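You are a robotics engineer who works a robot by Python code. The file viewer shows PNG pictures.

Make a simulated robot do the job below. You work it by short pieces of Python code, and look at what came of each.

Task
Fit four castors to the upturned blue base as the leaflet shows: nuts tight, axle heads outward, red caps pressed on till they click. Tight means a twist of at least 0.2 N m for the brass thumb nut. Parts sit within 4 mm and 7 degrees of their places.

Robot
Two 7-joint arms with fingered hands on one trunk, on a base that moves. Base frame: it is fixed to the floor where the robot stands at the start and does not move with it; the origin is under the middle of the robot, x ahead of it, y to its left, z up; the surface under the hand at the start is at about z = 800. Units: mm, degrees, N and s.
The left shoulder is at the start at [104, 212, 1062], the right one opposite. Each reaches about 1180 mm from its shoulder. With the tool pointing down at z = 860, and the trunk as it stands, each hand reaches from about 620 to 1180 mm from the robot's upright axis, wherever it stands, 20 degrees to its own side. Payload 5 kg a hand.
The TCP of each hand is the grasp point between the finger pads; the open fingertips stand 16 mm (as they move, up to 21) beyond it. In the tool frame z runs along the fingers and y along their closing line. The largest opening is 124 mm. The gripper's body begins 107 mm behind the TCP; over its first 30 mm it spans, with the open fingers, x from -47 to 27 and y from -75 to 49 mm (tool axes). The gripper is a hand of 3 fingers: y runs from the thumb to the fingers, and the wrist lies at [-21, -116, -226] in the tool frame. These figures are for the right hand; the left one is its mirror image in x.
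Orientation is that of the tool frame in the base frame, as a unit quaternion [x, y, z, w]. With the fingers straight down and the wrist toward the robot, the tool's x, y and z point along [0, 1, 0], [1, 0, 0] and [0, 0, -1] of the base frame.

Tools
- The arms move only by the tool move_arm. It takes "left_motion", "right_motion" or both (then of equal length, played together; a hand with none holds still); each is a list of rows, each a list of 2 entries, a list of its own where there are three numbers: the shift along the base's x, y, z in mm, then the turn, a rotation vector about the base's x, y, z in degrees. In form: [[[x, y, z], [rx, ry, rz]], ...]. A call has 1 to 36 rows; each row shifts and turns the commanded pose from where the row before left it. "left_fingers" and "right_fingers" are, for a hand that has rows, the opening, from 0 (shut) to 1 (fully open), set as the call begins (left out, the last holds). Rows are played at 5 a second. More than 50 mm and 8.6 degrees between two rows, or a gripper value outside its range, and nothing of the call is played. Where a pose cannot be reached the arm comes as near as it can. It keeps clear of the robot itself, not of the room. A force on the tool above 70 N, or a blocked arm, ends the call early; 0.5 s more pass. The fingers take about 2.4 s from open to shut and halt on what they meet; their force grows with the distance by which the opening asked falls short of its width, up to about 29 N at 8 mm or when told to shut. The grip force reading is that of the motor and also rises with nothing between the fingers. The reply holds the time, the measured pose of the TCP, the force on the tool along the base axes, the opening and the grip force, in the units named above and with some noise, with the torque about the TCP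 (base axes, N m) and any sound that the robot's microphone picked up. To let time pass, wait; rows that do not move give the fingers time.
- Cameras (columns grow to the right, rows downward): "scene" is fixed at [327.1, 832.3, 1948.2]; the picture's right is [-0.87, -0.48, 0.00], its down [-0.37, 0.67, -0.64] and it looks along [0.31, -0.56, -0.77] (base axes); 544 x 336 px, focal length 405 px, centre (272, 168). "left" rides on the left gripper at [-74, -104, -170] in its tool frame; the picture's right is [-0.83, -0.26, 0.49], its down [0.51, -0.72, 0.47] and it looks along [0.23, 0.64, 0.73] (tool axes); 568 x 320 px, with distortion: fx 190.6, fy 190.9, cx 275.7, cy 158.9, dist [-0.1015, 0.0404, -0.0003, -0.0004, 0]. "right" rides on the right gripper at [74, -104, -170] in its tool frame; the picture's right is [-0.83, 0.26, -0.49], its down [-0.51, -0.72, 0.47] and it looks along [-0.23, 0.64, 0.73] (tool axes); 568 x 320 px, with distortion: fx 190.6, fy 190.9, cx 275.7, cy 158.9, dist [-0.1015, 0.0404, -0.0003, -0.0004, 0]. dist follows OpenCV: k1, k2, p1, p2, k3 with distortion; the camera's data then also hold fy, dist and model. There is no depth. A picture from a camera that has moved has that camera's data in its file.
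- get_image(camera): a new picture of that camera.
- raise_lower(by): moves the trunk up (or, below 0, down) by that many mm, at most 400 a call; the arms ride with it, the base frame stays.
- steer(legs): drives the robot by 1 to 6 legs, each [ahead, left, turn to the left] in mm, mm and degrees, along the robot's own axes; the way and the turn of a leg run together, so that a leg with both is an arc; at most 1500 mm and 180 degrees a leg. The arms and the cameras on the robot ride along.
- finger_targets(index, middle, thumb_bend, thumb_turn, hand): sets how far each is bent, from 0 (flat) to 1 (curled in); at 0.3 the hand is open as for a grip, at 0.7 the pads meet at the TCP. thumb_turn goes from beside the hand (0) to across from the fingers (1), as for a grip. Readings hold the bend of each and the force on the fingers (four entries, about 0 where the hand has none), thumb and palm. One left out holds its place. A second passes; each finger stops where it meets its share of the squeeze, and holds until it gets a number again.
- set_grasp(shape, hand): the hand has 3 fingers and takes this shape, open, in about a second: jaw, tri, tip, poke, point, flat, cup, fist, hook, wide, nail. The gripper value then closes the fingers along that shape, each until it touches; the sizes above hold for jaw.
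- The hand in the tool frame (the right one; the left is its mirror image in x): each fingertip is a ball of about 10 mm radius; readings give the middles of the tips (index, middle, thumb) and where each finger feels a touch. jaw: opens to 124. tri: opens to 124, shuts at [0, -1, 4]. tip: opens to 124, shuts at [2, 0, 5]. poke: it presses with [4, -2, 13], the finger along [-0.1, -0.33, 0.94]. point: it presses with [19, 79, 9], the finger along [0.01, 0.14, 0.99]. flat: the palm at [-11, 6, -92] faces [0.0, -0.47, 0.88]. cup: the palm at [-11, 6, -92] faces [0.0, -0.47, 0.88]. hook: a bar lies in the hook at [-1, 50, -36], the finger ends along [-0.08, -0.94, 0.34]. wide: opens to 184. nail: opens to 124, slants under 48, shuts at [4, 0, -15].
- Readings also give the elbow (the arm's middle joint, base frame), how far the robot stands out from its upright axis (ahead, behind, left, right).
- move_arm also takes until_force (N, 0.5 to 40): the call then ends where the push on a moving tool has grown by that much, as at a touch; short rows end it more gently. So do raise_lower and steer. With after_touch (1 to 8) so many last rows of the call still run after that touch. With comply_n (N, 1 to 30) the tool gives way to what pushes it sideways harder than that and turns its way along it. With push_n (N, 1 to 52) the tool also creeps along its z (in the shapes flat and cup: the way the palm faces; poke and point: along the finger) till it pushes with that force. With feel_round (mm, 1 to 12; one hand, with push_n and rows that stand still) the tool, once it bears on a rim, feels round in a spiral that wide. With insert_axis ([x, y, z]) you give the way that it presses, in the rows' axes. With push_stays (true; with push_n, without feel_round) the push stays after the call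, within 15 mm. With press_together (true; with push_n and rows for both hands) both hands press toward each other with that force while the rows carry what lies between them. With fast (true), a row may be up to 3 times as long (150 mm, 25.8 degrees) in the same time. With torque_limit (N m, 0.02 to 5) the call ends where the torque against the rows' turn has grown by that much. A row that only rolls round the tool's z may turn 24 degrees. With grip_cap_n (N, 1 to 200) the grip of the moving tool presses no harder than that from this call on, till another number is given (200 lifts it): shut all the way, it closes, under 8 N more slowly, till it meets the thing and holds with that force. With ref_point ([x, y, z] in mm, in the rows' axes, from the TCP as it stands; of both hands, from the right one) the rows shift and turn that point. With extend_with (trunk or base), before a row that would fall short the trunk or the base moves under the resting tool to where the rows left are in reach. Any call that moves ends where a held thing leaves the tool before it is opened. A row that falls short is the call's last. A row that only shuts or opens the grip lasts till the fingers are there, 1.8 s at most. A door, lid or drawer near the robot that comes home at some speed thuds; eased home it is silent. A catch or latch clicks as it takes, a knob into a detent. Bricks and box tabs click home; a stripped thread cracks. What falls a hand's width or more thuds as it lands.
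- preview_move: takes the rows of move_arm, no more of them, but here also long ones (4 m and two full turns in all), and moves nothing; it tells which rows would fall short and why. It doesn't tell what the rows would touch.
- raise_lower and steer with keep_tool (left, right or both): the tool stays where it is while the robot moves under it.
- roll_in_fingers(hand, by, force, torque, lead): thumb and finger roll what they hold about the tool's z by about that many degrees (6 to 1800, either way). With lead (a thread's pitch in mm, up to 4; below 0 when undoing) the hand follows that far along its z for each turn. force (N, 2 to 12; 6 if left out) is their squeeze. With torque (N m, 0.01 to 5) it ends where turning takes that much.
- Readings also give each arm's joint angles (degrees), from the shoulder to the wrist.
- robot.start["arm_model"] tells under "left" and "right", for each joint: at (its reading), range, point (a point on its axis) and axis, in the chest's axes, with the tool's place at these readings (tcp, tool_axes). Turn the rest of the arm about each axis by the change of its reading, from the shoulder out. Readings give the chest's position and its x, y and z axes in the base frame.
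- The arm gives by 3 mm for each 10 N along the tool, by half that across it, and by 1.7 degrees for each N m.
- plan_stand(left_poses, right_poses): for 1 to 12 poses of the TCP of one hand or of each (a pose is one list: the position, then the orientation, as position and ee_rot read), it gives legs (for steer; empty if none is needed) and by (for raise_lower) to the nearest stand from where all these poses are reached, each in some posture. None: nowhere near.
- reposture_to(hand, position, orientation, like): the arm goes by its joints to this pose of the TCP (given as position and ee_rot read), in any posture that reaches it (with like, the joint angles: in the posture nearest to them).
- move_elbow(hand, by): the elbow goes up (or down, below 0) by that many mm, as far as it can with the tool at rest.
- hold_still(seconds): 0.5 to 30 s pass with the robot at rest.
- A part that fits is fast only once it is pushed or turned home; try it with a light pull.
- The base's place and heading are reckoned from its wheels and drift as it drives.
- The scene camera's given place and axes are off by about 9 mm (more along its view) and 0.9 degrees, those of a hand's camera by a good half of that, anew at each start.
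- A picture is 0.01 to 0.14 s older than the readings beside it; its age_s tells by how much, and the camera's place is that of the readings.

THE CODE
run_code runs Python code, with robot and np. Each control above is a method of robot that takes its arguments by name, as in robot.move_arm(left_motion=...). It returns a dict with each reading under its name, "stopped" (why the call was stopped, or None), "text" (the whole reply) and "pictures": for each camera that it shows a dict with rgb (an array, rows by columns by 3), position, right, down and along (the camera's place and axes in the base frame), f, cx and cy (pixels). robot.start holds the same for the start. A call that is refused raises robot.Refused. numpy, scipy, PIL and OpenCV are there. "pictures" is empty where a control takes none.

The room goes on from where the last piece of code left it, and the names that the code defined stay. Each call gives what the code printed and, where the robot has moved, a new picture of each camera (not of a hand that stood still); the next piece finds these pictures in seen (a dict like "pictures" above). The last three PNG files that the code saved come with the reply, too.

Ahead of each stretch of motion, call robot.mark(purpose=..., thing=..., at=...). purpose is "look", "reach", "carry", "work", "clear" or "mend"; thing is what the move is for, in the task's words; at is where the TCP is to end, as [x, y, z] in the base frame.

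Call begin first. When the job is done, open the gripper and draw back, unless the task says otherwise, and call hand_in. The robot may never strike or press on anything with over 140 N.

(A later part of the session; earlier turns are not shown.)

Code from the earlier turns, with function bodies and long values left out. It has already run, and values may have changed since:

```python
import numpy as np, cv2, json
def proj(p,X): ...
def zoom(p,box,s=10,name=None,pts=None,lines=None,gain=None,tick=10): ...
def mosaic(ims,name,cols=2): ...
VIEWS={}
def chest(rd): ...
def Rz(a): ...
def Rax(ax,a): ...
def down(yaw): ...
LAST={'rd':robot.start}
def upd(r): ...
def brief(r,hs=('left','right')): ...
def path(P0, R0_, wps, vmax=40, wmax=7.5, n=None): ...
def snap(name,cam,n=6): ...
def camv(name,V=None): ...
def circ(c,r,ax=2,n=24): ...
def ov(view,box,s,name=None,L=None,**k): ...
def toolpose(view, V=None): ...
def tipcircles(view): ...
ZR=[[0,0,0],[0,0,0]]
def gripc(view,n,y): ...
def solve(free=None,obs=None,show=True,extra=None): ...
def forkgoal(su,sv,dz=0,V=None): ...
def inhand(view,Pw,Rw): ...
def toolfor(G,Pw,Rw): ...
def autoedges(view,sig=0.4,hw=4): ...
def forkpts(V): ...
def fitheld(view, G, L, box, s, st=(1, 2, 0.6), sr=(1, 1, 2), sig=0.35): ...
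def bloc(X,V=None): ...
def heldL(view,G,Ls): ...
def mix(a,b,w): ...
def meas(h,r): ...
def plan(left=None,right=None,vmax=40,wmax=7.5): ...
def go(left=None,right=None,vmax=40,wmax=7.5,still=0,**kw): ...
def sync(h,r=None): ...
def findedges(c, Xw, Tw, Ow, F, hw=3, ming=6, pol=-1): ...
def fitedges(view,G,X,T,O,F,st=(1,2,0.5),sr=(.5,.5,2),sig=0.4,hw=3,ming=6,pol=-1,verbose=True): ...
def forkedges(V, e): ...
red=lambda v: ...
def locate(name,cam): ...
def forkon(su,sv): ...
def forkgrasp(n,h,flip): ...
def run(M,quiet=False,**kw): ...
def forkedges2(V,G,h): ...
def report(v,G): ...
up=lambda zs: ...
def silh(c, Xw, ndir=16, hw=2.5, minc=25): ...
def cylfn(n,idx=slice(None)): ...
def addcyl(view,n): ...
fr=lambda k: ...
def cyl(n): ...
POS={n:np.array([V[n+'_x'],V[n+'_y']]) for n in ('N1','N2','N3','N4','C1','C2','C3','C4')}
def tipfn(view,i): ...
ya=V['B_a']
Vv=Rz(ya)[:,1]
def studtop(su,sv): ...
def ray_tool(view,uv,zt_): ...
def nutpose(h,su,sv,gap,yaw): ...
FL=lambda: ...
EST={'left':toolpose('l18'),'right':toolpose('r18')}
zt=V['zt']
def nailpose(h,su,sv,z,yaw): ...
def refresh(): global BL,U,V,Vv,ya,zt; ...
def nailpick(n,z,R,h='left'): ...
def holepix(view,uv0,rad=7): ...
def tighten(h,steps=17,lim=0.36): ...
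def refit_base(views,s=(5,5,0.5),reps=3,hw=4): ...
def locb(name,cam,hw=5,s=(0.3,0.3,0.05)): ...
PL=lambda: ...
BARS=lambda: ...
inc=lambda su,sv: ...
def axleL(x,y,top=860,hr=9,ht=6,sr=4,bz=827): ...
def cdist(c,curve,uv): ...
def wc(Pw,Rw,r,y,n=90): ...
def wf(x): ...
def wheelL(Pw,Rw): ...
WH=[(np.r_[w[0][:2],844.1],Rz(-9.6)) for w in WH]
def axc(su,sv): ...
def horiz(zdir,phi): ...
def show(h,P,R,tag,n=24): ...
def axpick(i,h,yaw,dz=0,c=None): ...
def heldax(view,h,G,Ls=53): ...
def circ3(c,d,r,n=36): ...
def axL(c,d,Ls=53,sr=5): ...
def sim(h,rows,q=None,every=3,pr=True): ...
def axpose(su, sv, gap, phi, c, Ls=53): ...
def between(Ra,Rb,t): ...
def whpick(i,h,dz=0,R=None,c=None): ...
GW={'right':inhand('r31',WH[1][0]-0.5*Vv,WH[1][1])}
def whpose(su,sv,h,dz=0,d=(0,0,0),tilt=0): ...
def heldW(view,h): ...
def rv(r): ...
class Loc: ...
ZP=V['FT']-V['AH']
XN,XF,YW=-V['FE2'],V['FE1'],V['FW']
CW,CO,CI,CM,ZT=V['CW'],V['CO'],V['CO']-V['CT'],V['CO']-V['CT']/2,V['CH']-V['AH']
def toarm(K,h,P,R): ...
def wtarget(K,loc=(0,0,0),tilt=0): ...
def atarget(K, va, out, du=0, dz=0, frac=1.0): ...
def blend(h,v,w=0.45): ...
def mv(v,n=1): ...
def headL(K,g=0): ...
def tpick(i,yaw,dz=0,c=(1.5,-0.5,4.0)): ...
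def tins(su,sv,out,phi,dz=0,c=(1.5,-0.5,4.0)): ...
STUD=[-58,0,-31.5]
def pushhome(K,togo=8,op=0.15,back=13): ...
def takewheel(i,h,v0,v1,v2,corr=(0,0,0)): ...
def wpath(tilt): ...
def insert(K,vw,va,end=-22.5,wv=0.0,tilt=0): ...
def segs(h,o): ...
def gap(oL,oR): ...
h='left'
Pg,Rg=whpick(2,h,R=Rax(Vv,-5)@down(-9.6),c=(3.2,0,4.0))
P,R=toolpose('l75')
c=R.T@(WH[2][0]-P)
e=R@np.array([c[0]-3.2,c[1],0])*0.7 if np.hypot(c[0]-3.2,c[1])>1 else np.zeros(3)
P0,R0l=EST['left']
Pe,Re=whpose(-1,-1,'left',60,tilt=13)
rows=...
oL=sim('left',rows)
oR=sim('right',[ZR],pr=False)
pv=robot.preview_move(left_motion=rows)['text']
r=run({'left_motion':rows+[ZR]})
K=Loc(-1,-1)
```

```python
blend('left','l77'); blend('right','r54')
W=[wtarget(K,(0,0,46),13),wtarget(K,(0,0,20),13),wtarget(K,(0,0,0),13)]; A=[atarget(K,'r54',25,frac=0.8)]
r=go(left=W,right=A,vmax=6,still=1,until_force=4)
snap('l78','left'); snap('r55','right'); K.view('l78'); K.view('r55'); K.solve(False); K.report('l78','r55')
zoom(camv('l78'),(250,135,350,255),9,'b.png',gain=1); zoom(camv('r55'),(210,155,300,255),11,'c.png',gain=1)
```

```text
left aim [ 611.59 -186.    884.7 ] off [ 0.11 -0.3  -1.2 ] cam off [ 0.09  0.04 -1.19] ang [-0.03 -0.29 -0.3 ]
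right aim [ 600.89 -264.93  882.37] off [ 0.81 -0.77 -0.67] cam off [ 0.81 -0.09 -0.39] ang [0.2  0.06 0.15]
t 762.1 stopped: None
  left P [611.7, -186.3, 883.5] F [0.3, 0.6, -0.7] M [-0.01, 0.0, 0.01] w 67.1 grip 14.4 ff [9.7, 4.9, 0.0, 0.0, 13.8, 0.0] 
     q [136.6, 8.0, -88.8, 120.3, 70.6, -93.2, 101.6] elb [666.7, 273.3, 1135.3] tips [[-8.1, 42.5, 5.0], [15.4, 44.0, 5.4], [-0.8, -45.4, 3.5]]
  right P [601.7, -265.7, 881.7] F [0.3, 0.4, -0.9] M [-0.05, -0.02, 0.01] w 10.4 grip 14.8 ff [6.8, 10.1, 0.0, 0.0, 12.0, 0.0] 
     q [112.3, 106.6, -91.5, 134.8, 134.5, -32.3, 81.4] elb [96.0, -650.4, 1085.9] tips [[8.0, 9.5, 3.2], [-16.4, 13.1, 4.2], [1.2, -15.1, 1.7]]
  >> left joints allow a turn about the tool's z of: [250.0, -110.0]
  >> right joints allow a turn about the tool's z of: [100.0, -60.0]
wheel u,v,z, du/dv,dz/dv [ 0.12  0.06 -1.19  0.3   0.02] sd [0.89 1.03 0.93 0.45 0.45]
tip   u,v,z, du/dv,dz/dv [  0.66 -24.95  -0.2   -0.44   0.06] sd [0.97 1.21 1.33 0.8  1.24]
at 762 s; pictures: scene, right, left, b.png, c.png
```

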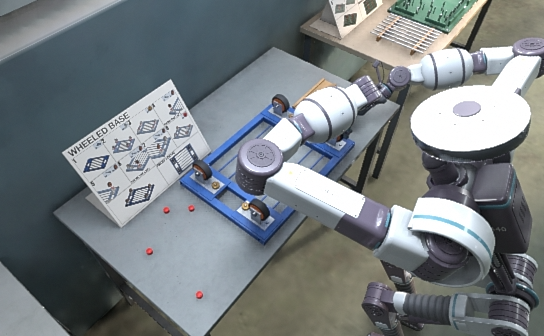

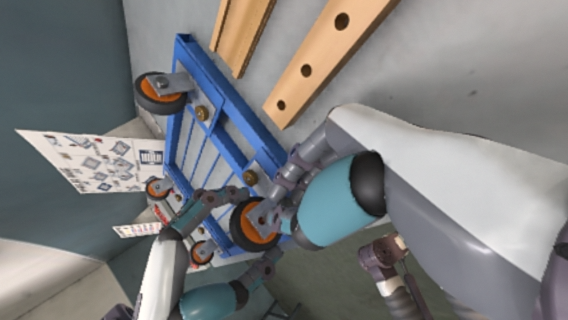

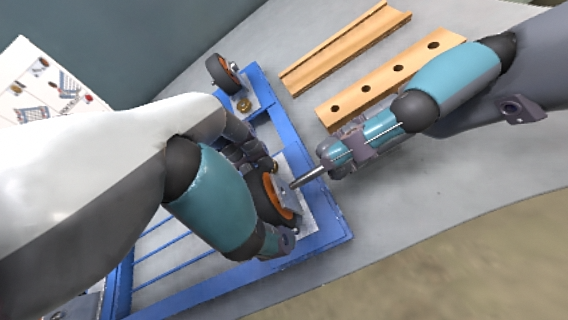

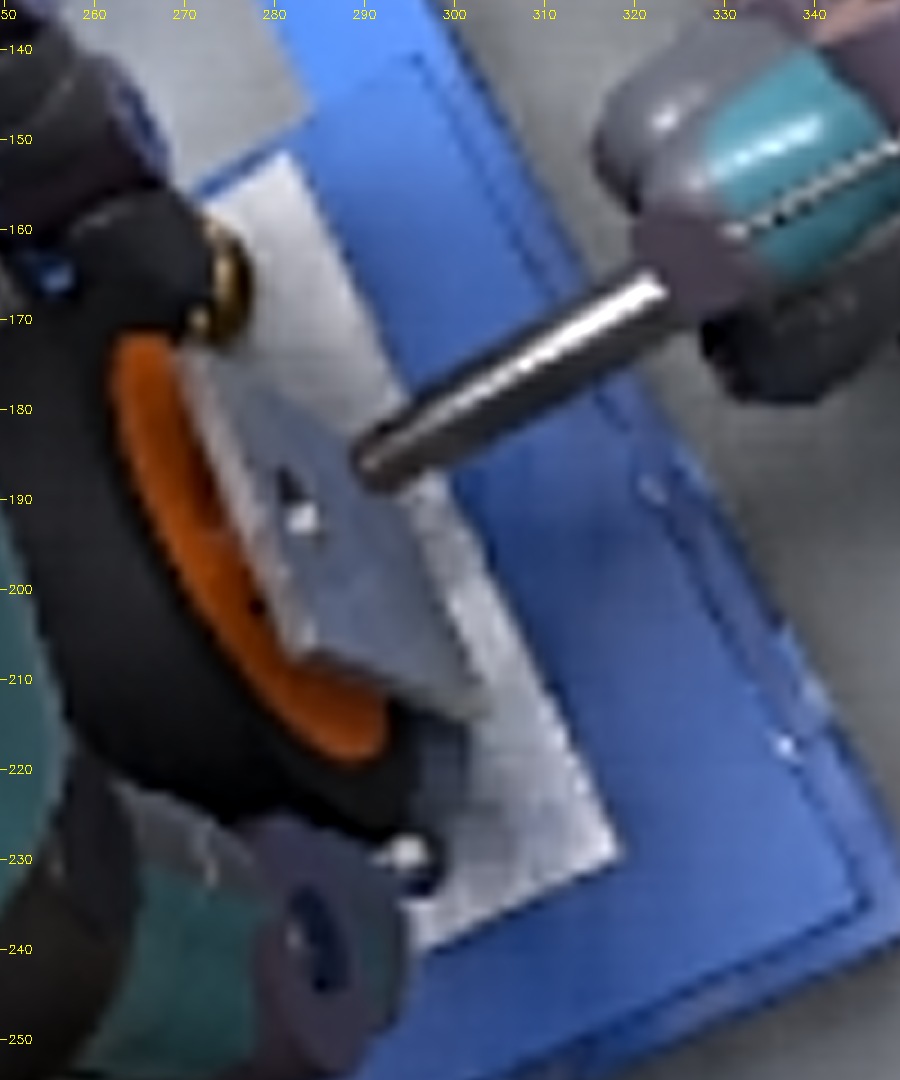

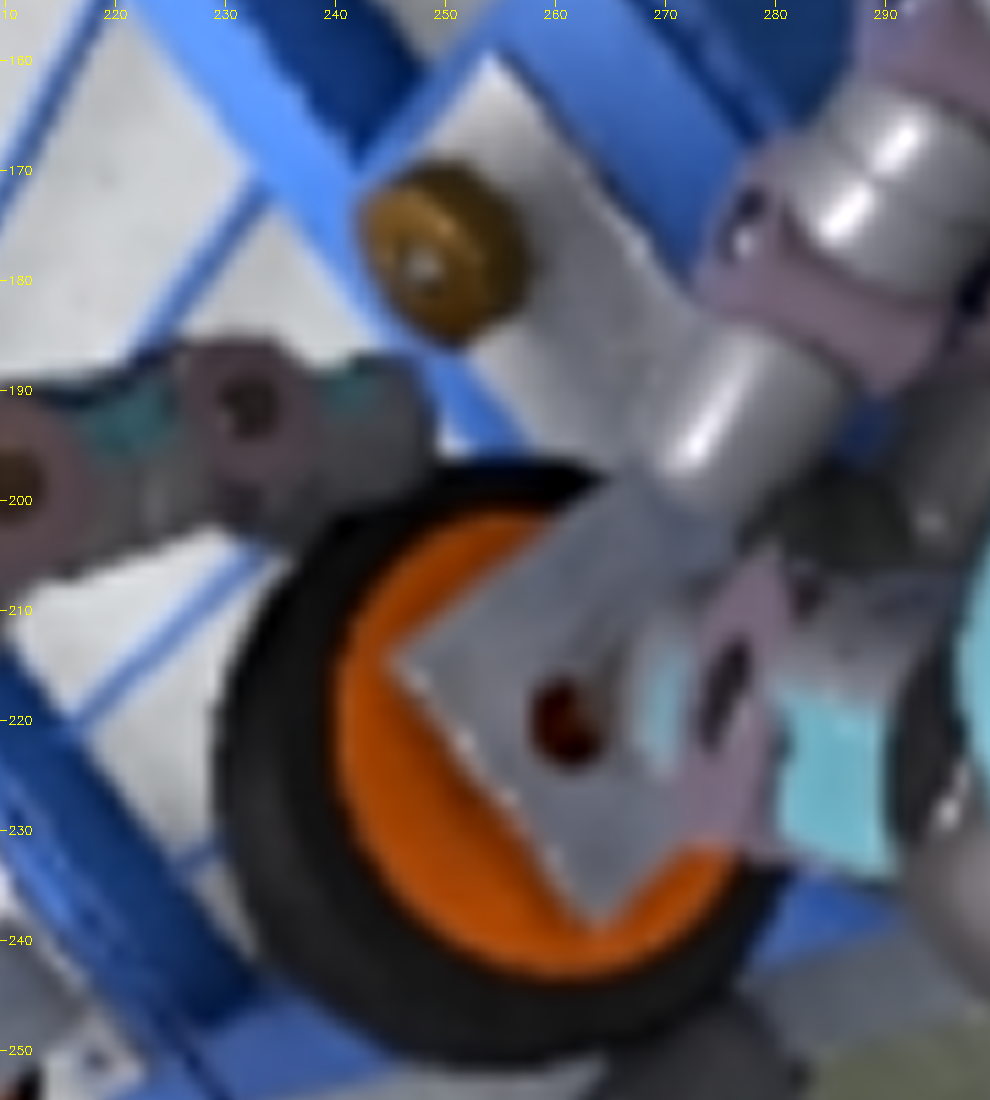

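```python
K.add('l78',(250,135),9,[('p',[XF,YW,ZP],(624,857)),('p',[XN,YW,ZP],(287,148)),('p',[CW,CO,ZP],(482,717),.6),('p',[CW,CM,ZT],(302,658),.5),('p',[-CW,CM,ZT],(185,348),.7),('p',[0,CO,0],(299,504),.5),
 ('o',1,[(142,331),(112,375),(132,480),(190,600),(270,710),(350,762),(386,725)]),('ax',0,[(655,298),(520,376),(380,458)],0.35),('tip',0,(362,468),0.7)],other='r55')
K.add('r55',(210,155),11,[('p',[XN,YW,ZP],(490,52),.5),('p',STUD,(420,263),.7),('p',[0,CM,0],(567,724),.4),('p',[-CW,CI,ZT],(387,657),.5),('p',[CW,CM,ZT],(597,935),.5),
 ('o',1,[(510,510),(420,535),(355,615),(335,720),(360,835),(425,925),(510,974),(580,981),(660,950),(720,885)]),('tip',0,(596,704),0.7)],other='l78')
K.solve(); K.report('l78','r55')
```

```text
cost 41.9 n 109 {'wt': [-0.34, -0.03, -0.47], 'wr': [0.0, -0.04, -0.23], 'wo': [28.57, 11.56, 6.38, 13.44], 'ac': [-4.98, 0.5, 3.09], 'ad': [-1.22, -0.61], 'al': [52.4], 'leftt': [0.87, 0.06, -0.65], 'leftr': [0.17, -0.19, -0.09], 'rightt': [1.12, 0.73, -0.8], 'rightr': [0.13, -0.15, 0.22]}
 big l77 p [0, np.float64(18.895819306545267), 0] [0.8 1.3]
 big l78 p [np.float64(19.794090948741307), np.float64(18.895819306545267), np.float64(-46.54105695955162)] [ 1.8 -0.4]
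 big l78 o 1 [-0.1  0.1  0.2 -0.  -0.2 -0.9 -0.1]
wheel u,v,z, du/dv,dz/dv [-0.41 -0.54 -1.    0.04 -0.02] sd [0.25 0.47 0.43 0.37 0.38]
tip   u,v,z, du/dv,dz/dv [  0.85 -26.39  -0.56  -0.66   0.65] sd [0.4  0.7  0.79 0.62 1.05]
at 762 s; pictures: none, as the robot has not moved
```

```python
r=insert(K,'l78','r55',end=-21.3,tilt=13)
snap('l79','left',3); snap('r56','right',3); K.view('l79'); K.view('r56'); K.solve(False); K.report('l79','r56')
mosaic([K.ov('l79',(250,150,330,230),10,L=[],gain=1),K.ov('r56',(230,165,310,245),10,L=[],gain=1)],'a.png')
```

```text
13 [0.2  0.32 0.7 ]
right aim [ 609.2  -218.24  882.47] off [-0.2   0.64  1.23] cam off [-0.6   0.21  1.37] ang [ 0.35 -0.06 -0.14]
left aim [ 611.85 -185.66  884.57] off [-1.15 -0.94  1.13] cam off [-0.24 -0.09  1.26] ang [ 0.23  0.34 -0.01]
t 765.1 stopped: None
  right P [609.0, -217.6, 883.7] F [-1.0, -2.7, -0.1] M [0.01, 0.04, 0.02] w 8.2 grip 14.8 ff [8.7, 14.7, 0.0, 0.1, 12.6, 0.0] 
     q [107.3, 102.6, -86.7, 138.8, 124.8, -26.2, 93.5] elb [130.6, -658.2, 1085.4] tips [[8.2, 8.5, 4.2], [-15.2, 13.2, 5.0], [0.1, -15.2, 3.1]]
  left P [610.7, -186.6, 885.7] F [-0.4, 0.2, -1.5] M [0.0, 0.02, 0.01] w 66.9 grip 13.7 ff [8.9, 5.0, 0.0, 0.0, 13.2, 0.1] 
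     q [136.5, 8.0, -88.6, 119.9, 71.4, -93.3, 101.2] elb [667.2, 274.1, 1137.5] tips [[-8.1, 42.5, 5.0], [15.4, 44.0, 5.4], [-0.8, -44.7, 2.8]]
  >> left joints allow a turn about the tool's z of: [250.0, -110.0]
  >> right joints allow a turn about the tool's z of: [100.0, -50.0]
wheel u,v,z, du/dv,dz/dv [-0.18 -0.02  1.26  0.01  0.16] sd [0.76 0.87 0.8  0.37 0.38]
tip   u,v,z, du/dv,dz/dv [-0.51 21.57  1.82 -0.2   0.66] sd [0.82 0.97 1.06 0.62 1.05]
at 766 s; pictures: scene, right, a.png
```

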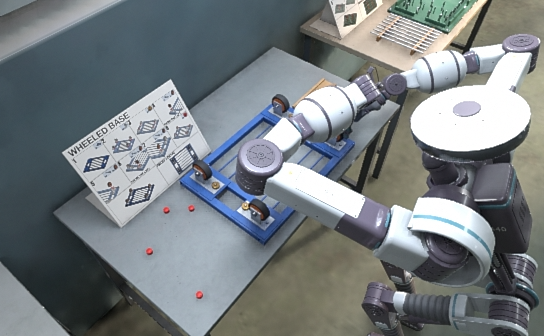

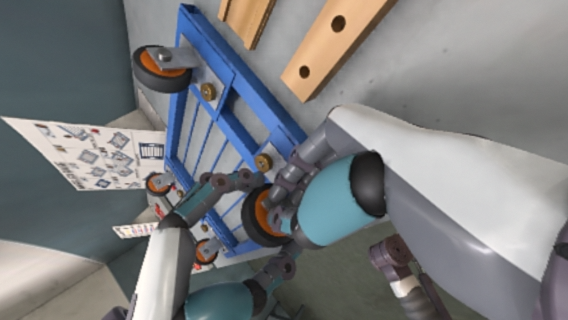

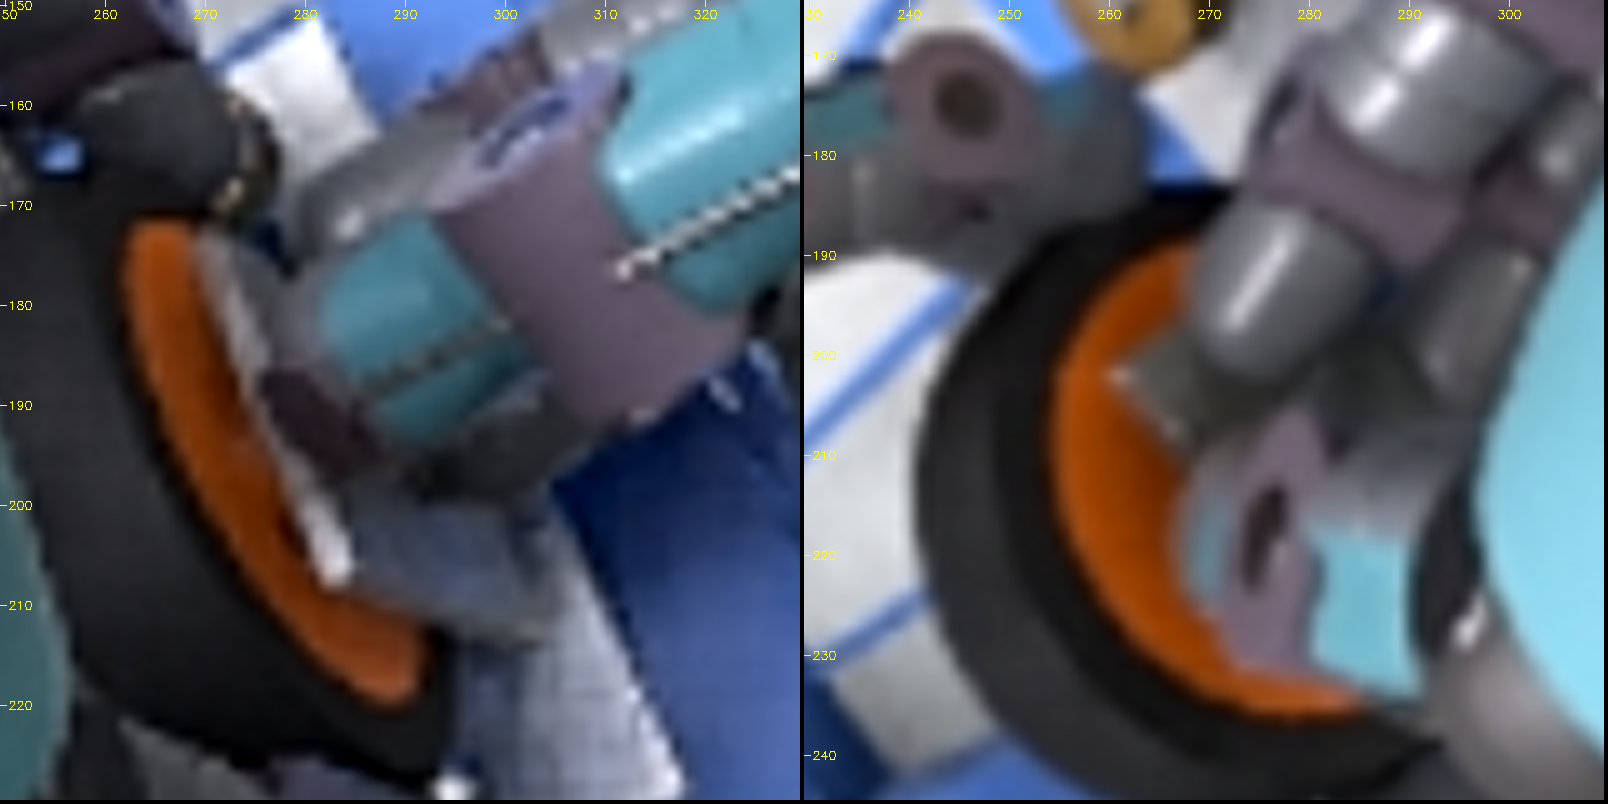

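```python
r=pushhome(K,8.5,0.16,14)
snap('l80','left',4); K.view('l80'); K.solve(False)
mosaic([K.ov('l80',(262,168,307,213),18,L=K.lines()+headL(K),gain=1),K.ov('l80',(262,168,307,213),18,L=[],gain=1)],'a.png')
CP=np.array([POS[n][:2] for n in ('C1','C2','C3','C4')]); print(CP)
for v in VIEWS:
    c=camv(v); X=np.c_[CP,[807]*4]; u=proj(c,X); H,W_=c['rgb'].shape[:2]; d=np.linalg.norm(X-c['position'],axis=1)
    ok=(u[:,0]>5)&(u[:,0]<W_)&(u[:,1]>5)&(u[:,1]<H)&(d<290)
    if ok.any(): print(v,[(i+1,np.round(u[i]).tolist(),round(d[i])) for i in range(4) if ok[i]])
```

```text
right aim [ 609.06 -217.7   883.53] off [-0.26 -5.5  -0.73] cam off [ 0.45 -5.82  0.49] ang [ 0.19 -0.12 -0.12]
t 772.5 stopped: stopped in row 9 (right hand): the force on the tool changed by as much as was asked; the commanded pose now lies on the row's line, as far along as the tool got
  right P [608.8, -223.2, 882.8] F [1.0, -1.5, 0.9] M [-0.02, -0.01, 0.01] w 0.3 grip 6.8 ff [0.0, 2.4, 0.0, 0.1, 0.0, 0.0] 
     q [107.1, 103.0, -86.6, 138.3, 126.3, -26.5, 91.8] elb [126.4, -661.5, 1085.1] tips [[9.9, 6.1, 4.4], [-15.8, 10.0, 5.1], [0.2, -7.9, 1.5]]
  >> right joints allow a turn about the tool's z of: [100.0, -50.0]
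  >> stopped in row 9 (right hand): the force on the tool changed by as much as was asked; the commanded pose now lies on the row's line, as far along as the tool got
pushed 8.94805073985565 [None, [-10.6, 7.2, 15.4], None]
[[912.66 303.19]
 [980.82 349.37]
 [932.65 494.75]
 [717.97 534.99]]
l6 [(1, [351.0, 276.0], 262)]
l7 [(1, [347.0, 275.0], 244)]
l8 [(1, [349.0, 275.0], 243)]
l9 [(1, [349.0, 274.0], 243)]
l10 [(1, [380.0, 101.0], 282)]
l15 [(1, [269.0, 155.0], 283), (3, [272.0, 317.0], 236)]
l16 [(1, [259.0, 144.0], 261), (2, [220.0, 191.0], 270)]
l17 [(1, [260.0, 143.0], 259), (2, [221.0, 190.0], 267)]
l18 [(1, [291.0, 298.0], 256)]
l19 [(1, [283.0, 300.0], 237)]
l20 [(1, [283.0, 300.0], 237)]
l21 [(1, [282.0, 301.0], 235)]
l22 [(1, [282.0, 301.0], 234)]
l23 [(1, [282.0, 301.0], 236)]
l24 [(1, [293.0, 302.0], 224)]
l25 [(1, [271.0, 299.0], 247)]
l26 [(1, [270.0, 299.0], 247)]
l27 [(1, [272.0, 293.0], 237)]
l28 [(1, [267.0, 299.0], 235)]
l29 [(1, [268.0, 299.0], 236)]
l30 [(1, [274.0, 295.0], 252)]
l31 [(1, [261.0, 295.0], 218)]
l32 [(1, [322.0, 290.0], 190)]
l34 [(2, [270.0, 131.0], 280), (3, [330.0, 220.0], 192)]
l35 [(1, [294.0, 73.0], 285), (2, [255.0, 117.0], 261), (3, [315.0, 211.0], 162)]
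l41 [(1, [220.0, 190.0], 273)]
l42 [(1, [207.0, 184.0], 257), (2, [168.0, 239.0], 281)]
l55 [(1, [209.0, 197.0], 256), (2, [201.0, 134.0], 222)]
l56 [(1, [208.0, 197.0], 256), (2, [201.0, 134.0], 222)]
r33 [(1, [165.0, 213.0], 252), (2, [151.0, 150.0], 281)]
l57 [(1, [200.0, 196.0], 251), (2, [191.0, 130.0], 219)]
r34 [(1, [165.0, 213.0], 251), (2, [150.0, 150.0], 281)]
l58 [(1, [164.0, 179.0], 226), (2, [148.0, 97.0], 205)]
r35 [(1, [165.0, 213.0], 251), (2, [151.0, 150.0], 281)]
l59 [(1, [167.0, 183.0], 228), (2, [152.0, 102.0], 206)]
l60 [(1, [169.0, 182.0], 228), (2, [154.0, 102.0], 206)]
at 773 s; pictures: scene, right, a.png
```

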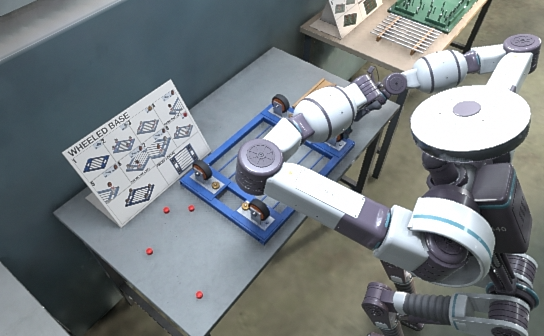

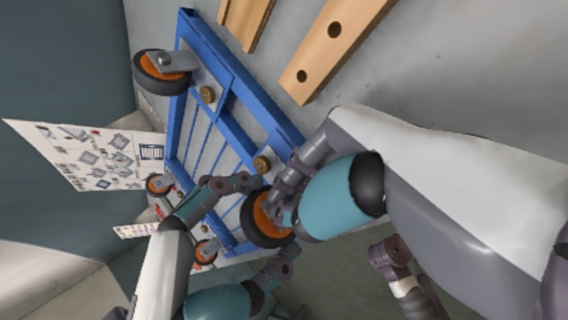

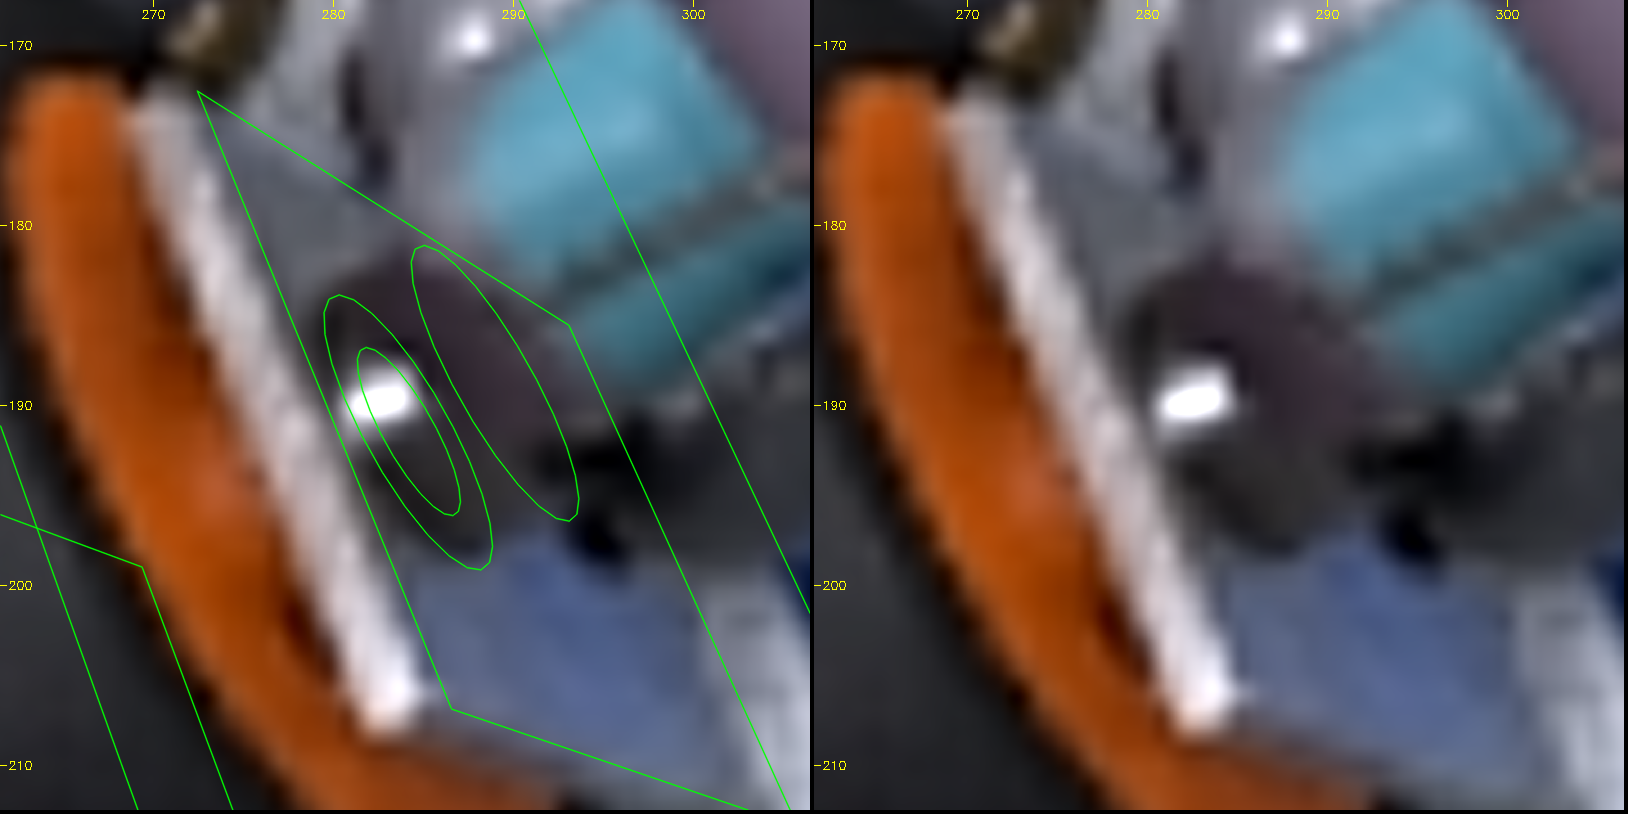

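```python
def capL(x,y,r=10,h=12): return [circ([x,y,zt],r),circ([x,y,zt+h],r)]
L=sum([capL(*c) for c in CP],[]); ims=[]
for v,i in (('l35',2),('l32',0),('r33',0),('l73',0),('l58',1),('r49',0),('l34',2),('l16',0)):
    u=proj(camv(v),np.r_[CP[i],807]); ims.append(ov(v,(u[0]-22,u[1]-22,u[0]+22,u[1]+22),10,L=L))
mosaic(ims,'a.png',4)
ims=[]
for v,(su,sv) in (('l77',(-1,1)),('l65',(1,1)),('r44',(1,1)),('r41',(1,1)),('l78',(1,-1)),('r49',(1,1)),('l75',(1,-1)),('r55',(1,-1))):
    C=axc(su,sv); u=proj(camv(v),C-sv*Vv*22); L=[circ3(C-sv*Vv*d,Vv,r) for d,r in ((CO,5),(31,3))]
    ims.append(ov(v,(u[0]-22,u[1]-22,u[0]+22,u[1]+22),10,L=L,gain=1))
mosaic(ims,'b.png',4)
```

```text
at 773 s; pictures: a.png, b.png
```

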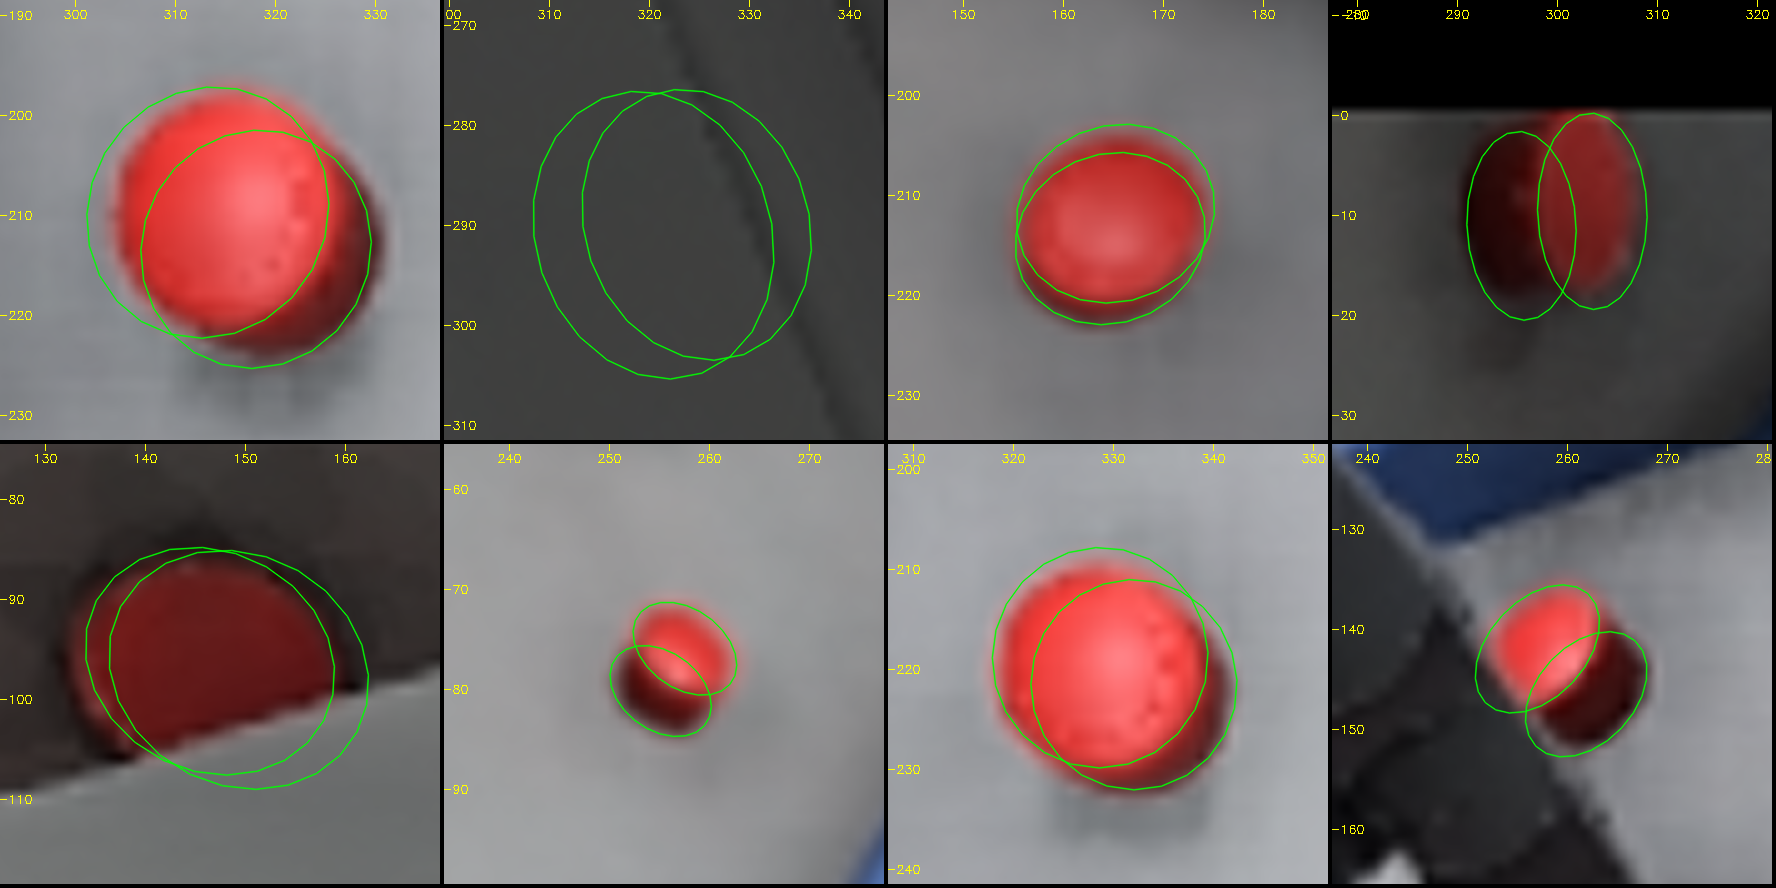

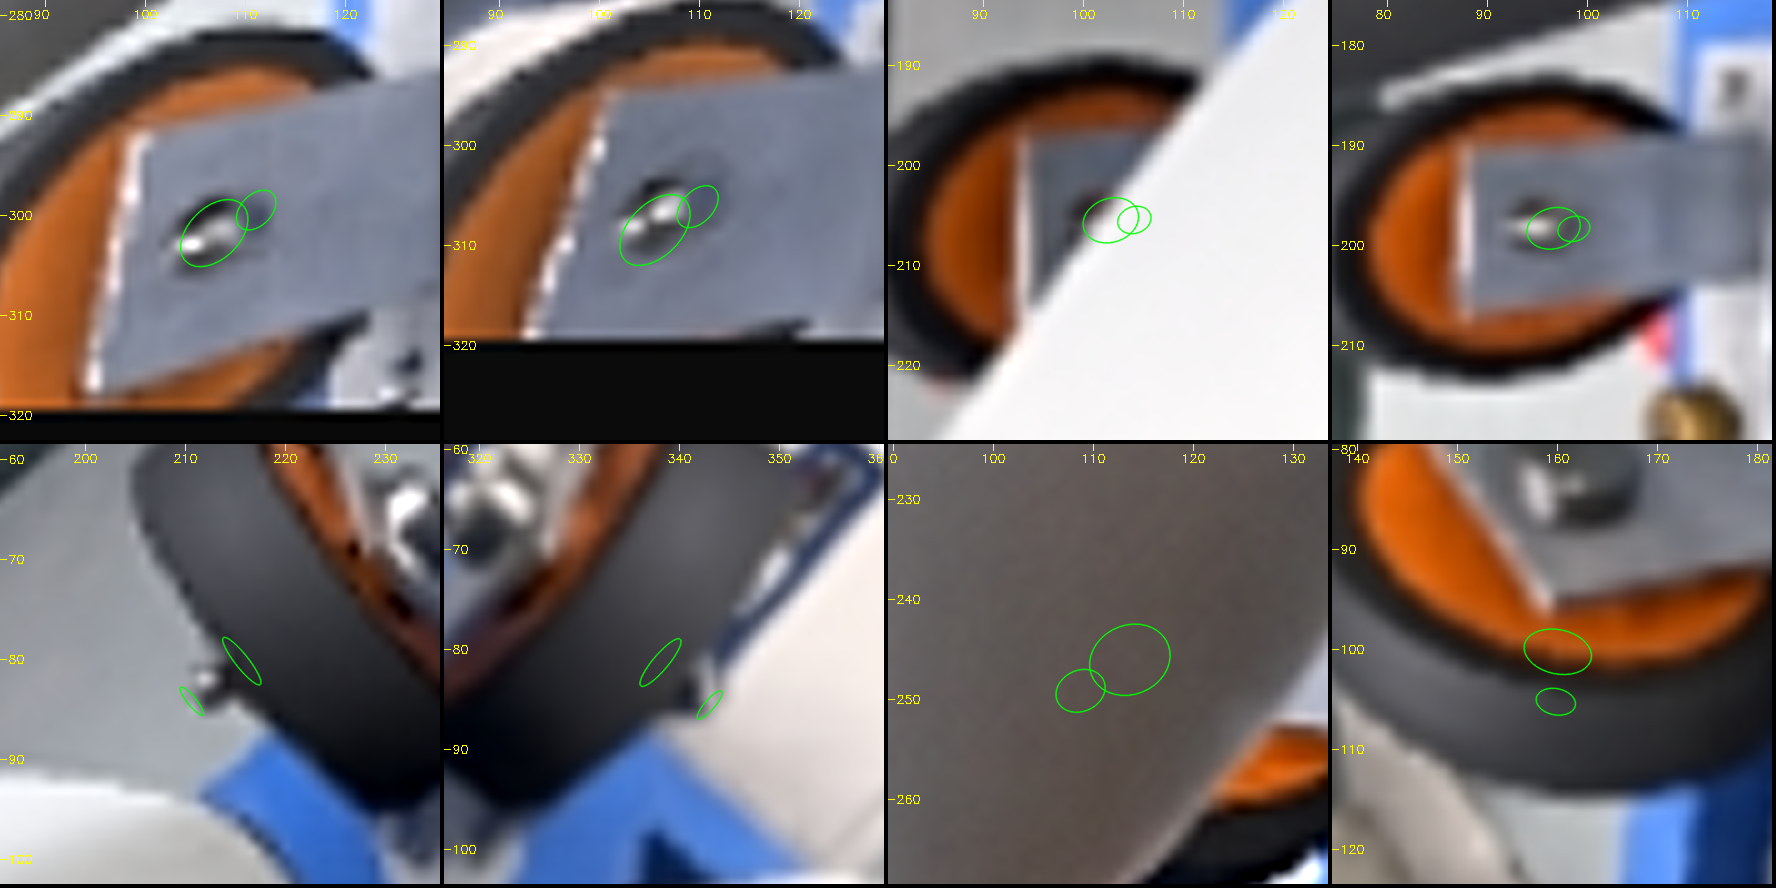

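```python
THC=20
def RTc(h): return Rax([0,1,0],-THC if h=='right' else THC)
def NP(h): return np.array([3.8 if h=='right' else -3.8,-0.6,-4.5])
def cappick(i,h,yaw,dz=0): R=down(yaw)@RTc(h); return np.r_[CP[i],805.3+dz]-R@NP(h),R
def capins(su,sv,gap,phi,dz=0):
    # nominal: rim 'gap' mm from the inner cheek face
    h='right' if sv>0 else 'left'; R=horiz(sv*Vv,phi)@RTc(h); return axc(su,sv)-sv*Vv*(CO+gap+4.5)+[0,0,dz]-R@NP(h),R
rd=LAST['rd']; cp,cR=chest(rd)
P0,R0l=EST['left']; Ph,Rh=cappick(3,'left',ya-10,60)
rows=path(P0,R0l,[(P0+12*Vv+[0,0,18],R0l),(P0+80*Vv+[0,0,62],between(R0l,Rh,0.08)),(np.array([690,240,965.]),between(R0l,Rh,0.6)),(Ph+[-8,-70,55],between(R0l,Rh,0.95)),(Ph,Rh)],vmax=42)
o=sim('left',rows); print(robot.preview_move(left_motion=rows)['text'])
Pe,Re=capins(-1,-1,24,40)
rows2=path(Ph,Rh,[(Ph+[-5,-60,70],between(Rh,Re,0.1)),(np.array([690,240,975.]),between(Rh,Re,0.5)),(Pe+[12,80,35],between(Rh,Re,0.93)),(Pe,Re)],vmax=42)
o=sim('left',rows+rows2,every=3)
for ph in (25,40,60): show('left',*capins(-1,-1,24,ph),f'RN {ph}'); show('left',*capins(1,-1,24,ph),f'RF {ph}');show('right',*capins(-1,1,24,ph),f'LN {ph}'); show('right',*capins(1,1,24,ph),f'LF {ph}')
for i in (0,1): 
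    for y in (0,30,60): show('right',*cappick(i,'right',ya+y),f'C{i+1} {y}')
```

```text
0 [ 614. -175.  902.] q [138.  10. -87. 121.  73. -94. 100.] e 0.4 elb [ 663.  287. 1145.] wr [ 537. -138. 1142.] tip [ 605. -174.  844.]
3 [631. -79. 950.] q [141.  22. -84. 127.  77. -95.  92.] e 0.0 elb [ 637.  384. 1170.] wr [ 549.  -49. 1189.] tip [625. -75. 893.]
6 [655.  37. 960.] q [142.  37. -84. 133.  76. -94.  80.] e 0.0 elb [ 585.  498. 1162.] wr [ 563.   57. 1196.] tip [651.  44. 902.]
9 [678. 159. 964.] q [141.  53. -84. 136.  75. -91.  64.] e 0.0 elb [ 499.  601. 1141.] wr [ 577.  169. 1198.] tip [676. 169. 907.]
12 [694. 278. 963.] q [141.  68. -84. 136.  73. -86.  46.] e 0.0 elb [ 395.  672. 1112.] wr [ 584.  280. 1193.] tip [696. 291. 907.]
15 [706. 399. 941.] q [138.  82. -85. 133.  70. -77.  28.] e 0.0 elb [ 289.  710. 1081.] wr [ 586.  392. 1165.] tip [710. 415. 885.]
18 [716. 505. 895.] q [134.  92. -89. 127.  67. -65.  14.] e 0.0 elb [ 213.  720. 1064.] wr [ 589.  492. 1115.] tip [723. 523. 841.]
20 [720. 540. 862.] q [132.  94. -91. 125.  65. -60.  10.] e 0.4 elb [ 194.  720. 1060.] wr [ 592.  526. 1082.] tip [727. 558. 808.]
every row is in reach
left fingertips at the last pose, as now bent (base frame): [[758.0, 519.0, 855.0], [766.0, 540.0, 863.0], [677.0, 555.0, 859.0]]
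0 [ 614. -175.  902.] q [138.  10. -87. 121.  73. -94. 100.] e 0.4 elb [ 663.  287. 1145.] wr [ 537. -138. 1142.] tip [ 605. -174.  844.]
3 [631. -79. 950.] q [141.  22. -84. 127.  77. -95.  92.] e 0.0 elb [ 637.  384. 1170.] wr [ 549.  -49. 1189.] tip [625. -75. 893.]
6 [655.  37. 960.] q [142.  37. -84. 133.  76. -94.  80.] e 0.0 elb [ 585.  498. 1162.] wr [ 563.   57. 1196.] tip [651.  44. 902.]
9 [678. 159. 964.] q [141.  53. -84. 136.  75. -91.  64.] e 0.0 elb [ 499.  601. 1141.] wr [ 577.  169. 1198.] tip [676. 169. 907.]
12 [694. 278. 963.] q [141.  68. -84. 136.  73. -86.  46.] e 0.0 elb [ 395.  672. 1112.] wr [ 584.  280. 1193.] tip [696. 291. 907.]
15 [706. 399. 941.] q [138.  82. -85. 133.  70. -77.  28.] e 0.0 elb [ 289.  710. 1081.] wr [ 586.  392. 1165.] tip [710. 415. 885.]
18 [716. 505. 895.] q [134.  92. -89. 127.  67. -65.  14.] e 0.0 elb [ 213.  720. 1064.] wr [ 589.  492. 1115.] tip [723. 523. 841.]
21 [719. 528. 881.] q [133.  93. -90. 125.  69. -63.  11.] e 1.0 elb [ 203.  720. 1062.] wr [ 595.  519. 1103.] tip [725. 545. 826.]
24 [712. 446. 944.] q [138.  85. -85. 124.  82. -75.  23.] e 0.0 elb [ 264.  715. 1077.] wr [ 619.  470. 1180.] tip [709. 452. 887.]
27 [700. 326. 969.] q [139.  77. -83. 123.  94. -78.  44.] e 0.0 elb [ 334.  698. 1094.] wr [ 644.  401. 1206.] tip [687. 317. 914.]
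30 [685. 206. 974.] q [137.  69. -83. 125. 101. -72.  64.] e 0.0 elb [ 391.  676. 1100.] wr [ 655.  332. 1193.] tip [664. 181. 925.]
33 [661.  90. 954.] q [133.  62. -85. 129. 100. -60.  84.] e 0.0 elb [ 444.  649. 1089.] wr [ 646.  258. 1144.] tip [637.  53. 916.]
36 [636. -24. 921.] q [127.  54. -88. 133.  90. -46. 108.] e 0.0 elb [ 504.  606. 1059.] wr [ 626.  180. 1072.] tip [612. -70. 895.]
39 [ 619. -124.  882.] q [119.  43. -90. 132.  70. -39. 131.] e 0.0 elb [ 564.  540. 1008.] wr [ 607.   99. 1004.] tip [ 597. -175.  866.]
40 [ 617. -139.  875.] q [118.  41. -90. 131.  67. -38. 134.] e 0.6 elb [572. 528. 996.] wr [605.  86. 993.] tip [ 595. -190.  860.]
RN 25 left 7 mg 9 q [ 155.   28. -133.  135.  -10.  -23. -146.] elb [ 587.  446. 1240.] wr [578.  91. 975.] elbz (626, 1240)
RF 25 left 10 mg 47 q [ 99.  24. -62.  97.  75. -48.  89.] elb [595. 408. 860.] wr [823.  47. 975.] elbz (699, 1193)
LN 25 right 12 mg 8 q [ 75.  25. -50. 136.  30. -74. 127.] elb [ 484. -361.  722.] wr [560.  -5. 975.] elbz (660, 1160)
LF 25 right 12 mg 42 q [ 93.  30. -55. 102.  53. -51. 111.] elb [ 563. -392.  836.] wr [806. -49. 975.] elbz (693, 1259)
RN 40 left 13 mg 13 q [ 65.  12. -32. 131.  58. -91. 105.] elb [441. 326. 659.] wr [605.  86. 993.] elbz (659, 1268)
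RF 40 left 10 mg 49 q [112.  26. -77.  92.  94. -45.  94.] elb [624. 420. 952.] wr [851.  42. 993.] elbz (724, 1252)
LN 40 right 10 mg 11 q [ 85.  30. -55. 133.  45. -71. 140.] elb [ 523. -395.  783.] wr [587. -10. 993.] elbz (623, 1276)
LF 40 right 10 mg 46 q [ 89.  23. -44.  98.  62. -65. 109.] elb [ 563. -349.  802.] wr [833. -55. 993.] elbz (718, 1244)
RN 60 left 10 mg 18 q [107.  38. -75. 126.  88. -53. 128.] elb [568. 508. 927.] wr [ 646.   79. 1005.] elbz (645, 1313)
RF 60 left 8 mg 46 q [121.  24. -87.  84. 118. -52.  94.] elb [ 643.  400. 1012.] wr [ 893.   34. 1005.] elbz (751, 1168)
LN 60 right 7 mg 16 q [ 75.  19. -39. 128.  58. -85. 139.] elb [ 493. -320.  711.] wr [ 629.  -18. 1005.] elbz (711, 1219)
LF 60 right 5 mg 46 q [ 95.  24. -49.  91.  79. -69. 117.] elb [ 585. -354.  842.] wr [ 875.  -62. 1005.] elbz (745, 1263)
C1 0 right 10 mg 10 q [ 124.  -13.  -89.   61.   46. -102.   73.] elb [ 651.  -39. 1029.] wr [ 808.  375. 1022.] elbz (885, 1172)
C1 30 right 14 mg 18 q [113.  -5. -76.  75.  31. -93.  45.] elb [ 654. -104.  949.] wr [ 786.  313. 1021.] elbz (804, 1266)
C1 60 right 11 mg 26 q [119.   3. -84.  82.  47. -69.  26.] elb [ 669. -175.  995.] wr [ 798.  248. 1021.] elbz (771, 995)
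C2 0 right 0 elbz None
C2 30 right 11 mg 9 q [123. -14. -89.  53.  46. -77.  45.] elb [ 648.  -33. 1029.] wr [ 855.  359. 1021.] elbz (909, 1127)
C2 60 right 11 mg 17 q [121.  -6. -84.  62.  51. -63.  17.] elb [ 663.  -98. 1007.] wr [ 867.  295. 1021.] elbz (848, 1226)
at 773 s; pictures: scene
```

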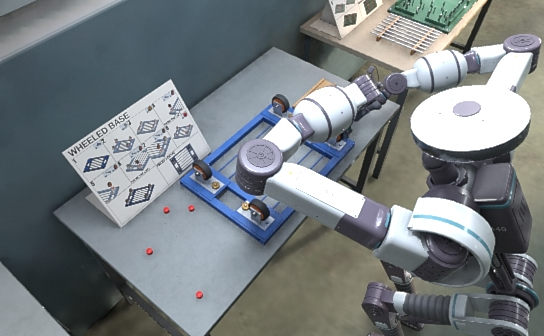

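```python
robot.mark(purpose='reach',thing='red cap',at=cappick(3,'left',ya-10)[0].tolist())
r=run({'left_motion':[ZR]*2+rows},left_fingers=0.73,grip_cap_n=200)
r=upd(robot.set_grasp(shape='nail',hand='left')); brief(r)
snap('l81','left'); snap('r57','right',3)
def redmask(c): 
    a=c['rgb'].astype(np.float32); return (a[...,0]-np.maximum(a[...,1],a[...,2]))/(a[...,0]+15)
u=proj(camv('l81'),np.r_[CP[3],807])
mosaic([ov('l81',(u[0]-25,u[1]-25,u[0]+25,u[1]+25),14,L=capL(*CP[3])),zoom(camv('r57'),(220,160,320,260),7,gain=1)],'a.png')
```

```text
left aim [720.3  539.58 862.37] off [-2.2  -0.98  0.13] cam off [-2.39 -1.89  0.14] ang [-0.11  0.44  0.45]
t 779.6 stopped: None
  left P [718.1, 538.6, 862.5] F [0.2, -0.6, -0.3] M [0.04, -0.02, -0.02] w 92.3 grip 0.1 ff [0.0, 0.0, 0.0, 0.1, 0.0, 0.1] 
     q [126.4, 94.1, -85.4, 125.1, 66.1, -60.2, 10.8] elb [196.8, 719.2, 1058.5] tips [[-8.0, 53.9, 4.9], [15.5, 55.0, 4.1], [-0.4, -56.4, 3.6]]
  >> left joints allow a turn about the tool's z of: [200.0, -90.0]
t 780.6 stopped: None
  left P [718.1, 538.7, 862.6] F [-0.7, 0.7, -0.2] M [-0.02, 0.0, 0.02] w 113.9 grip 0.1 ff [0.0, 0.0, 0.0, 0.0, 0.0, 0.0] 
     q [126.4, 94.1, -85.4, 125.1, 66.0, -60.3, 10.9] elb [196.8, 719.2, 1058.5] tips [[-0.1, 68.1, 4.0], [13.0, -3.7, -51.1], [-1.1, -72.2, 2.2]]
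  right P [607.2, -222.3, 883.0] F [-2.8, -1.1, -0.5] M [-0.1, 0.05, 0.04] w 0.3 grip 9.7 ff [0.1, 5.3, 0.0, 0.1, 0.0, 0.1] 
     q [107.7, 103.2, -86.4, 138.6, 125.2, -27.1, 92.8] elb [128.2, -656.8, 1083.3] tips [[8.6, 6.2, 4.8], [-15.1, 9.3, 4.8], [-1.0, -6.6, 1.9]]
at 781 s; pictures: scene, left, a.png
```

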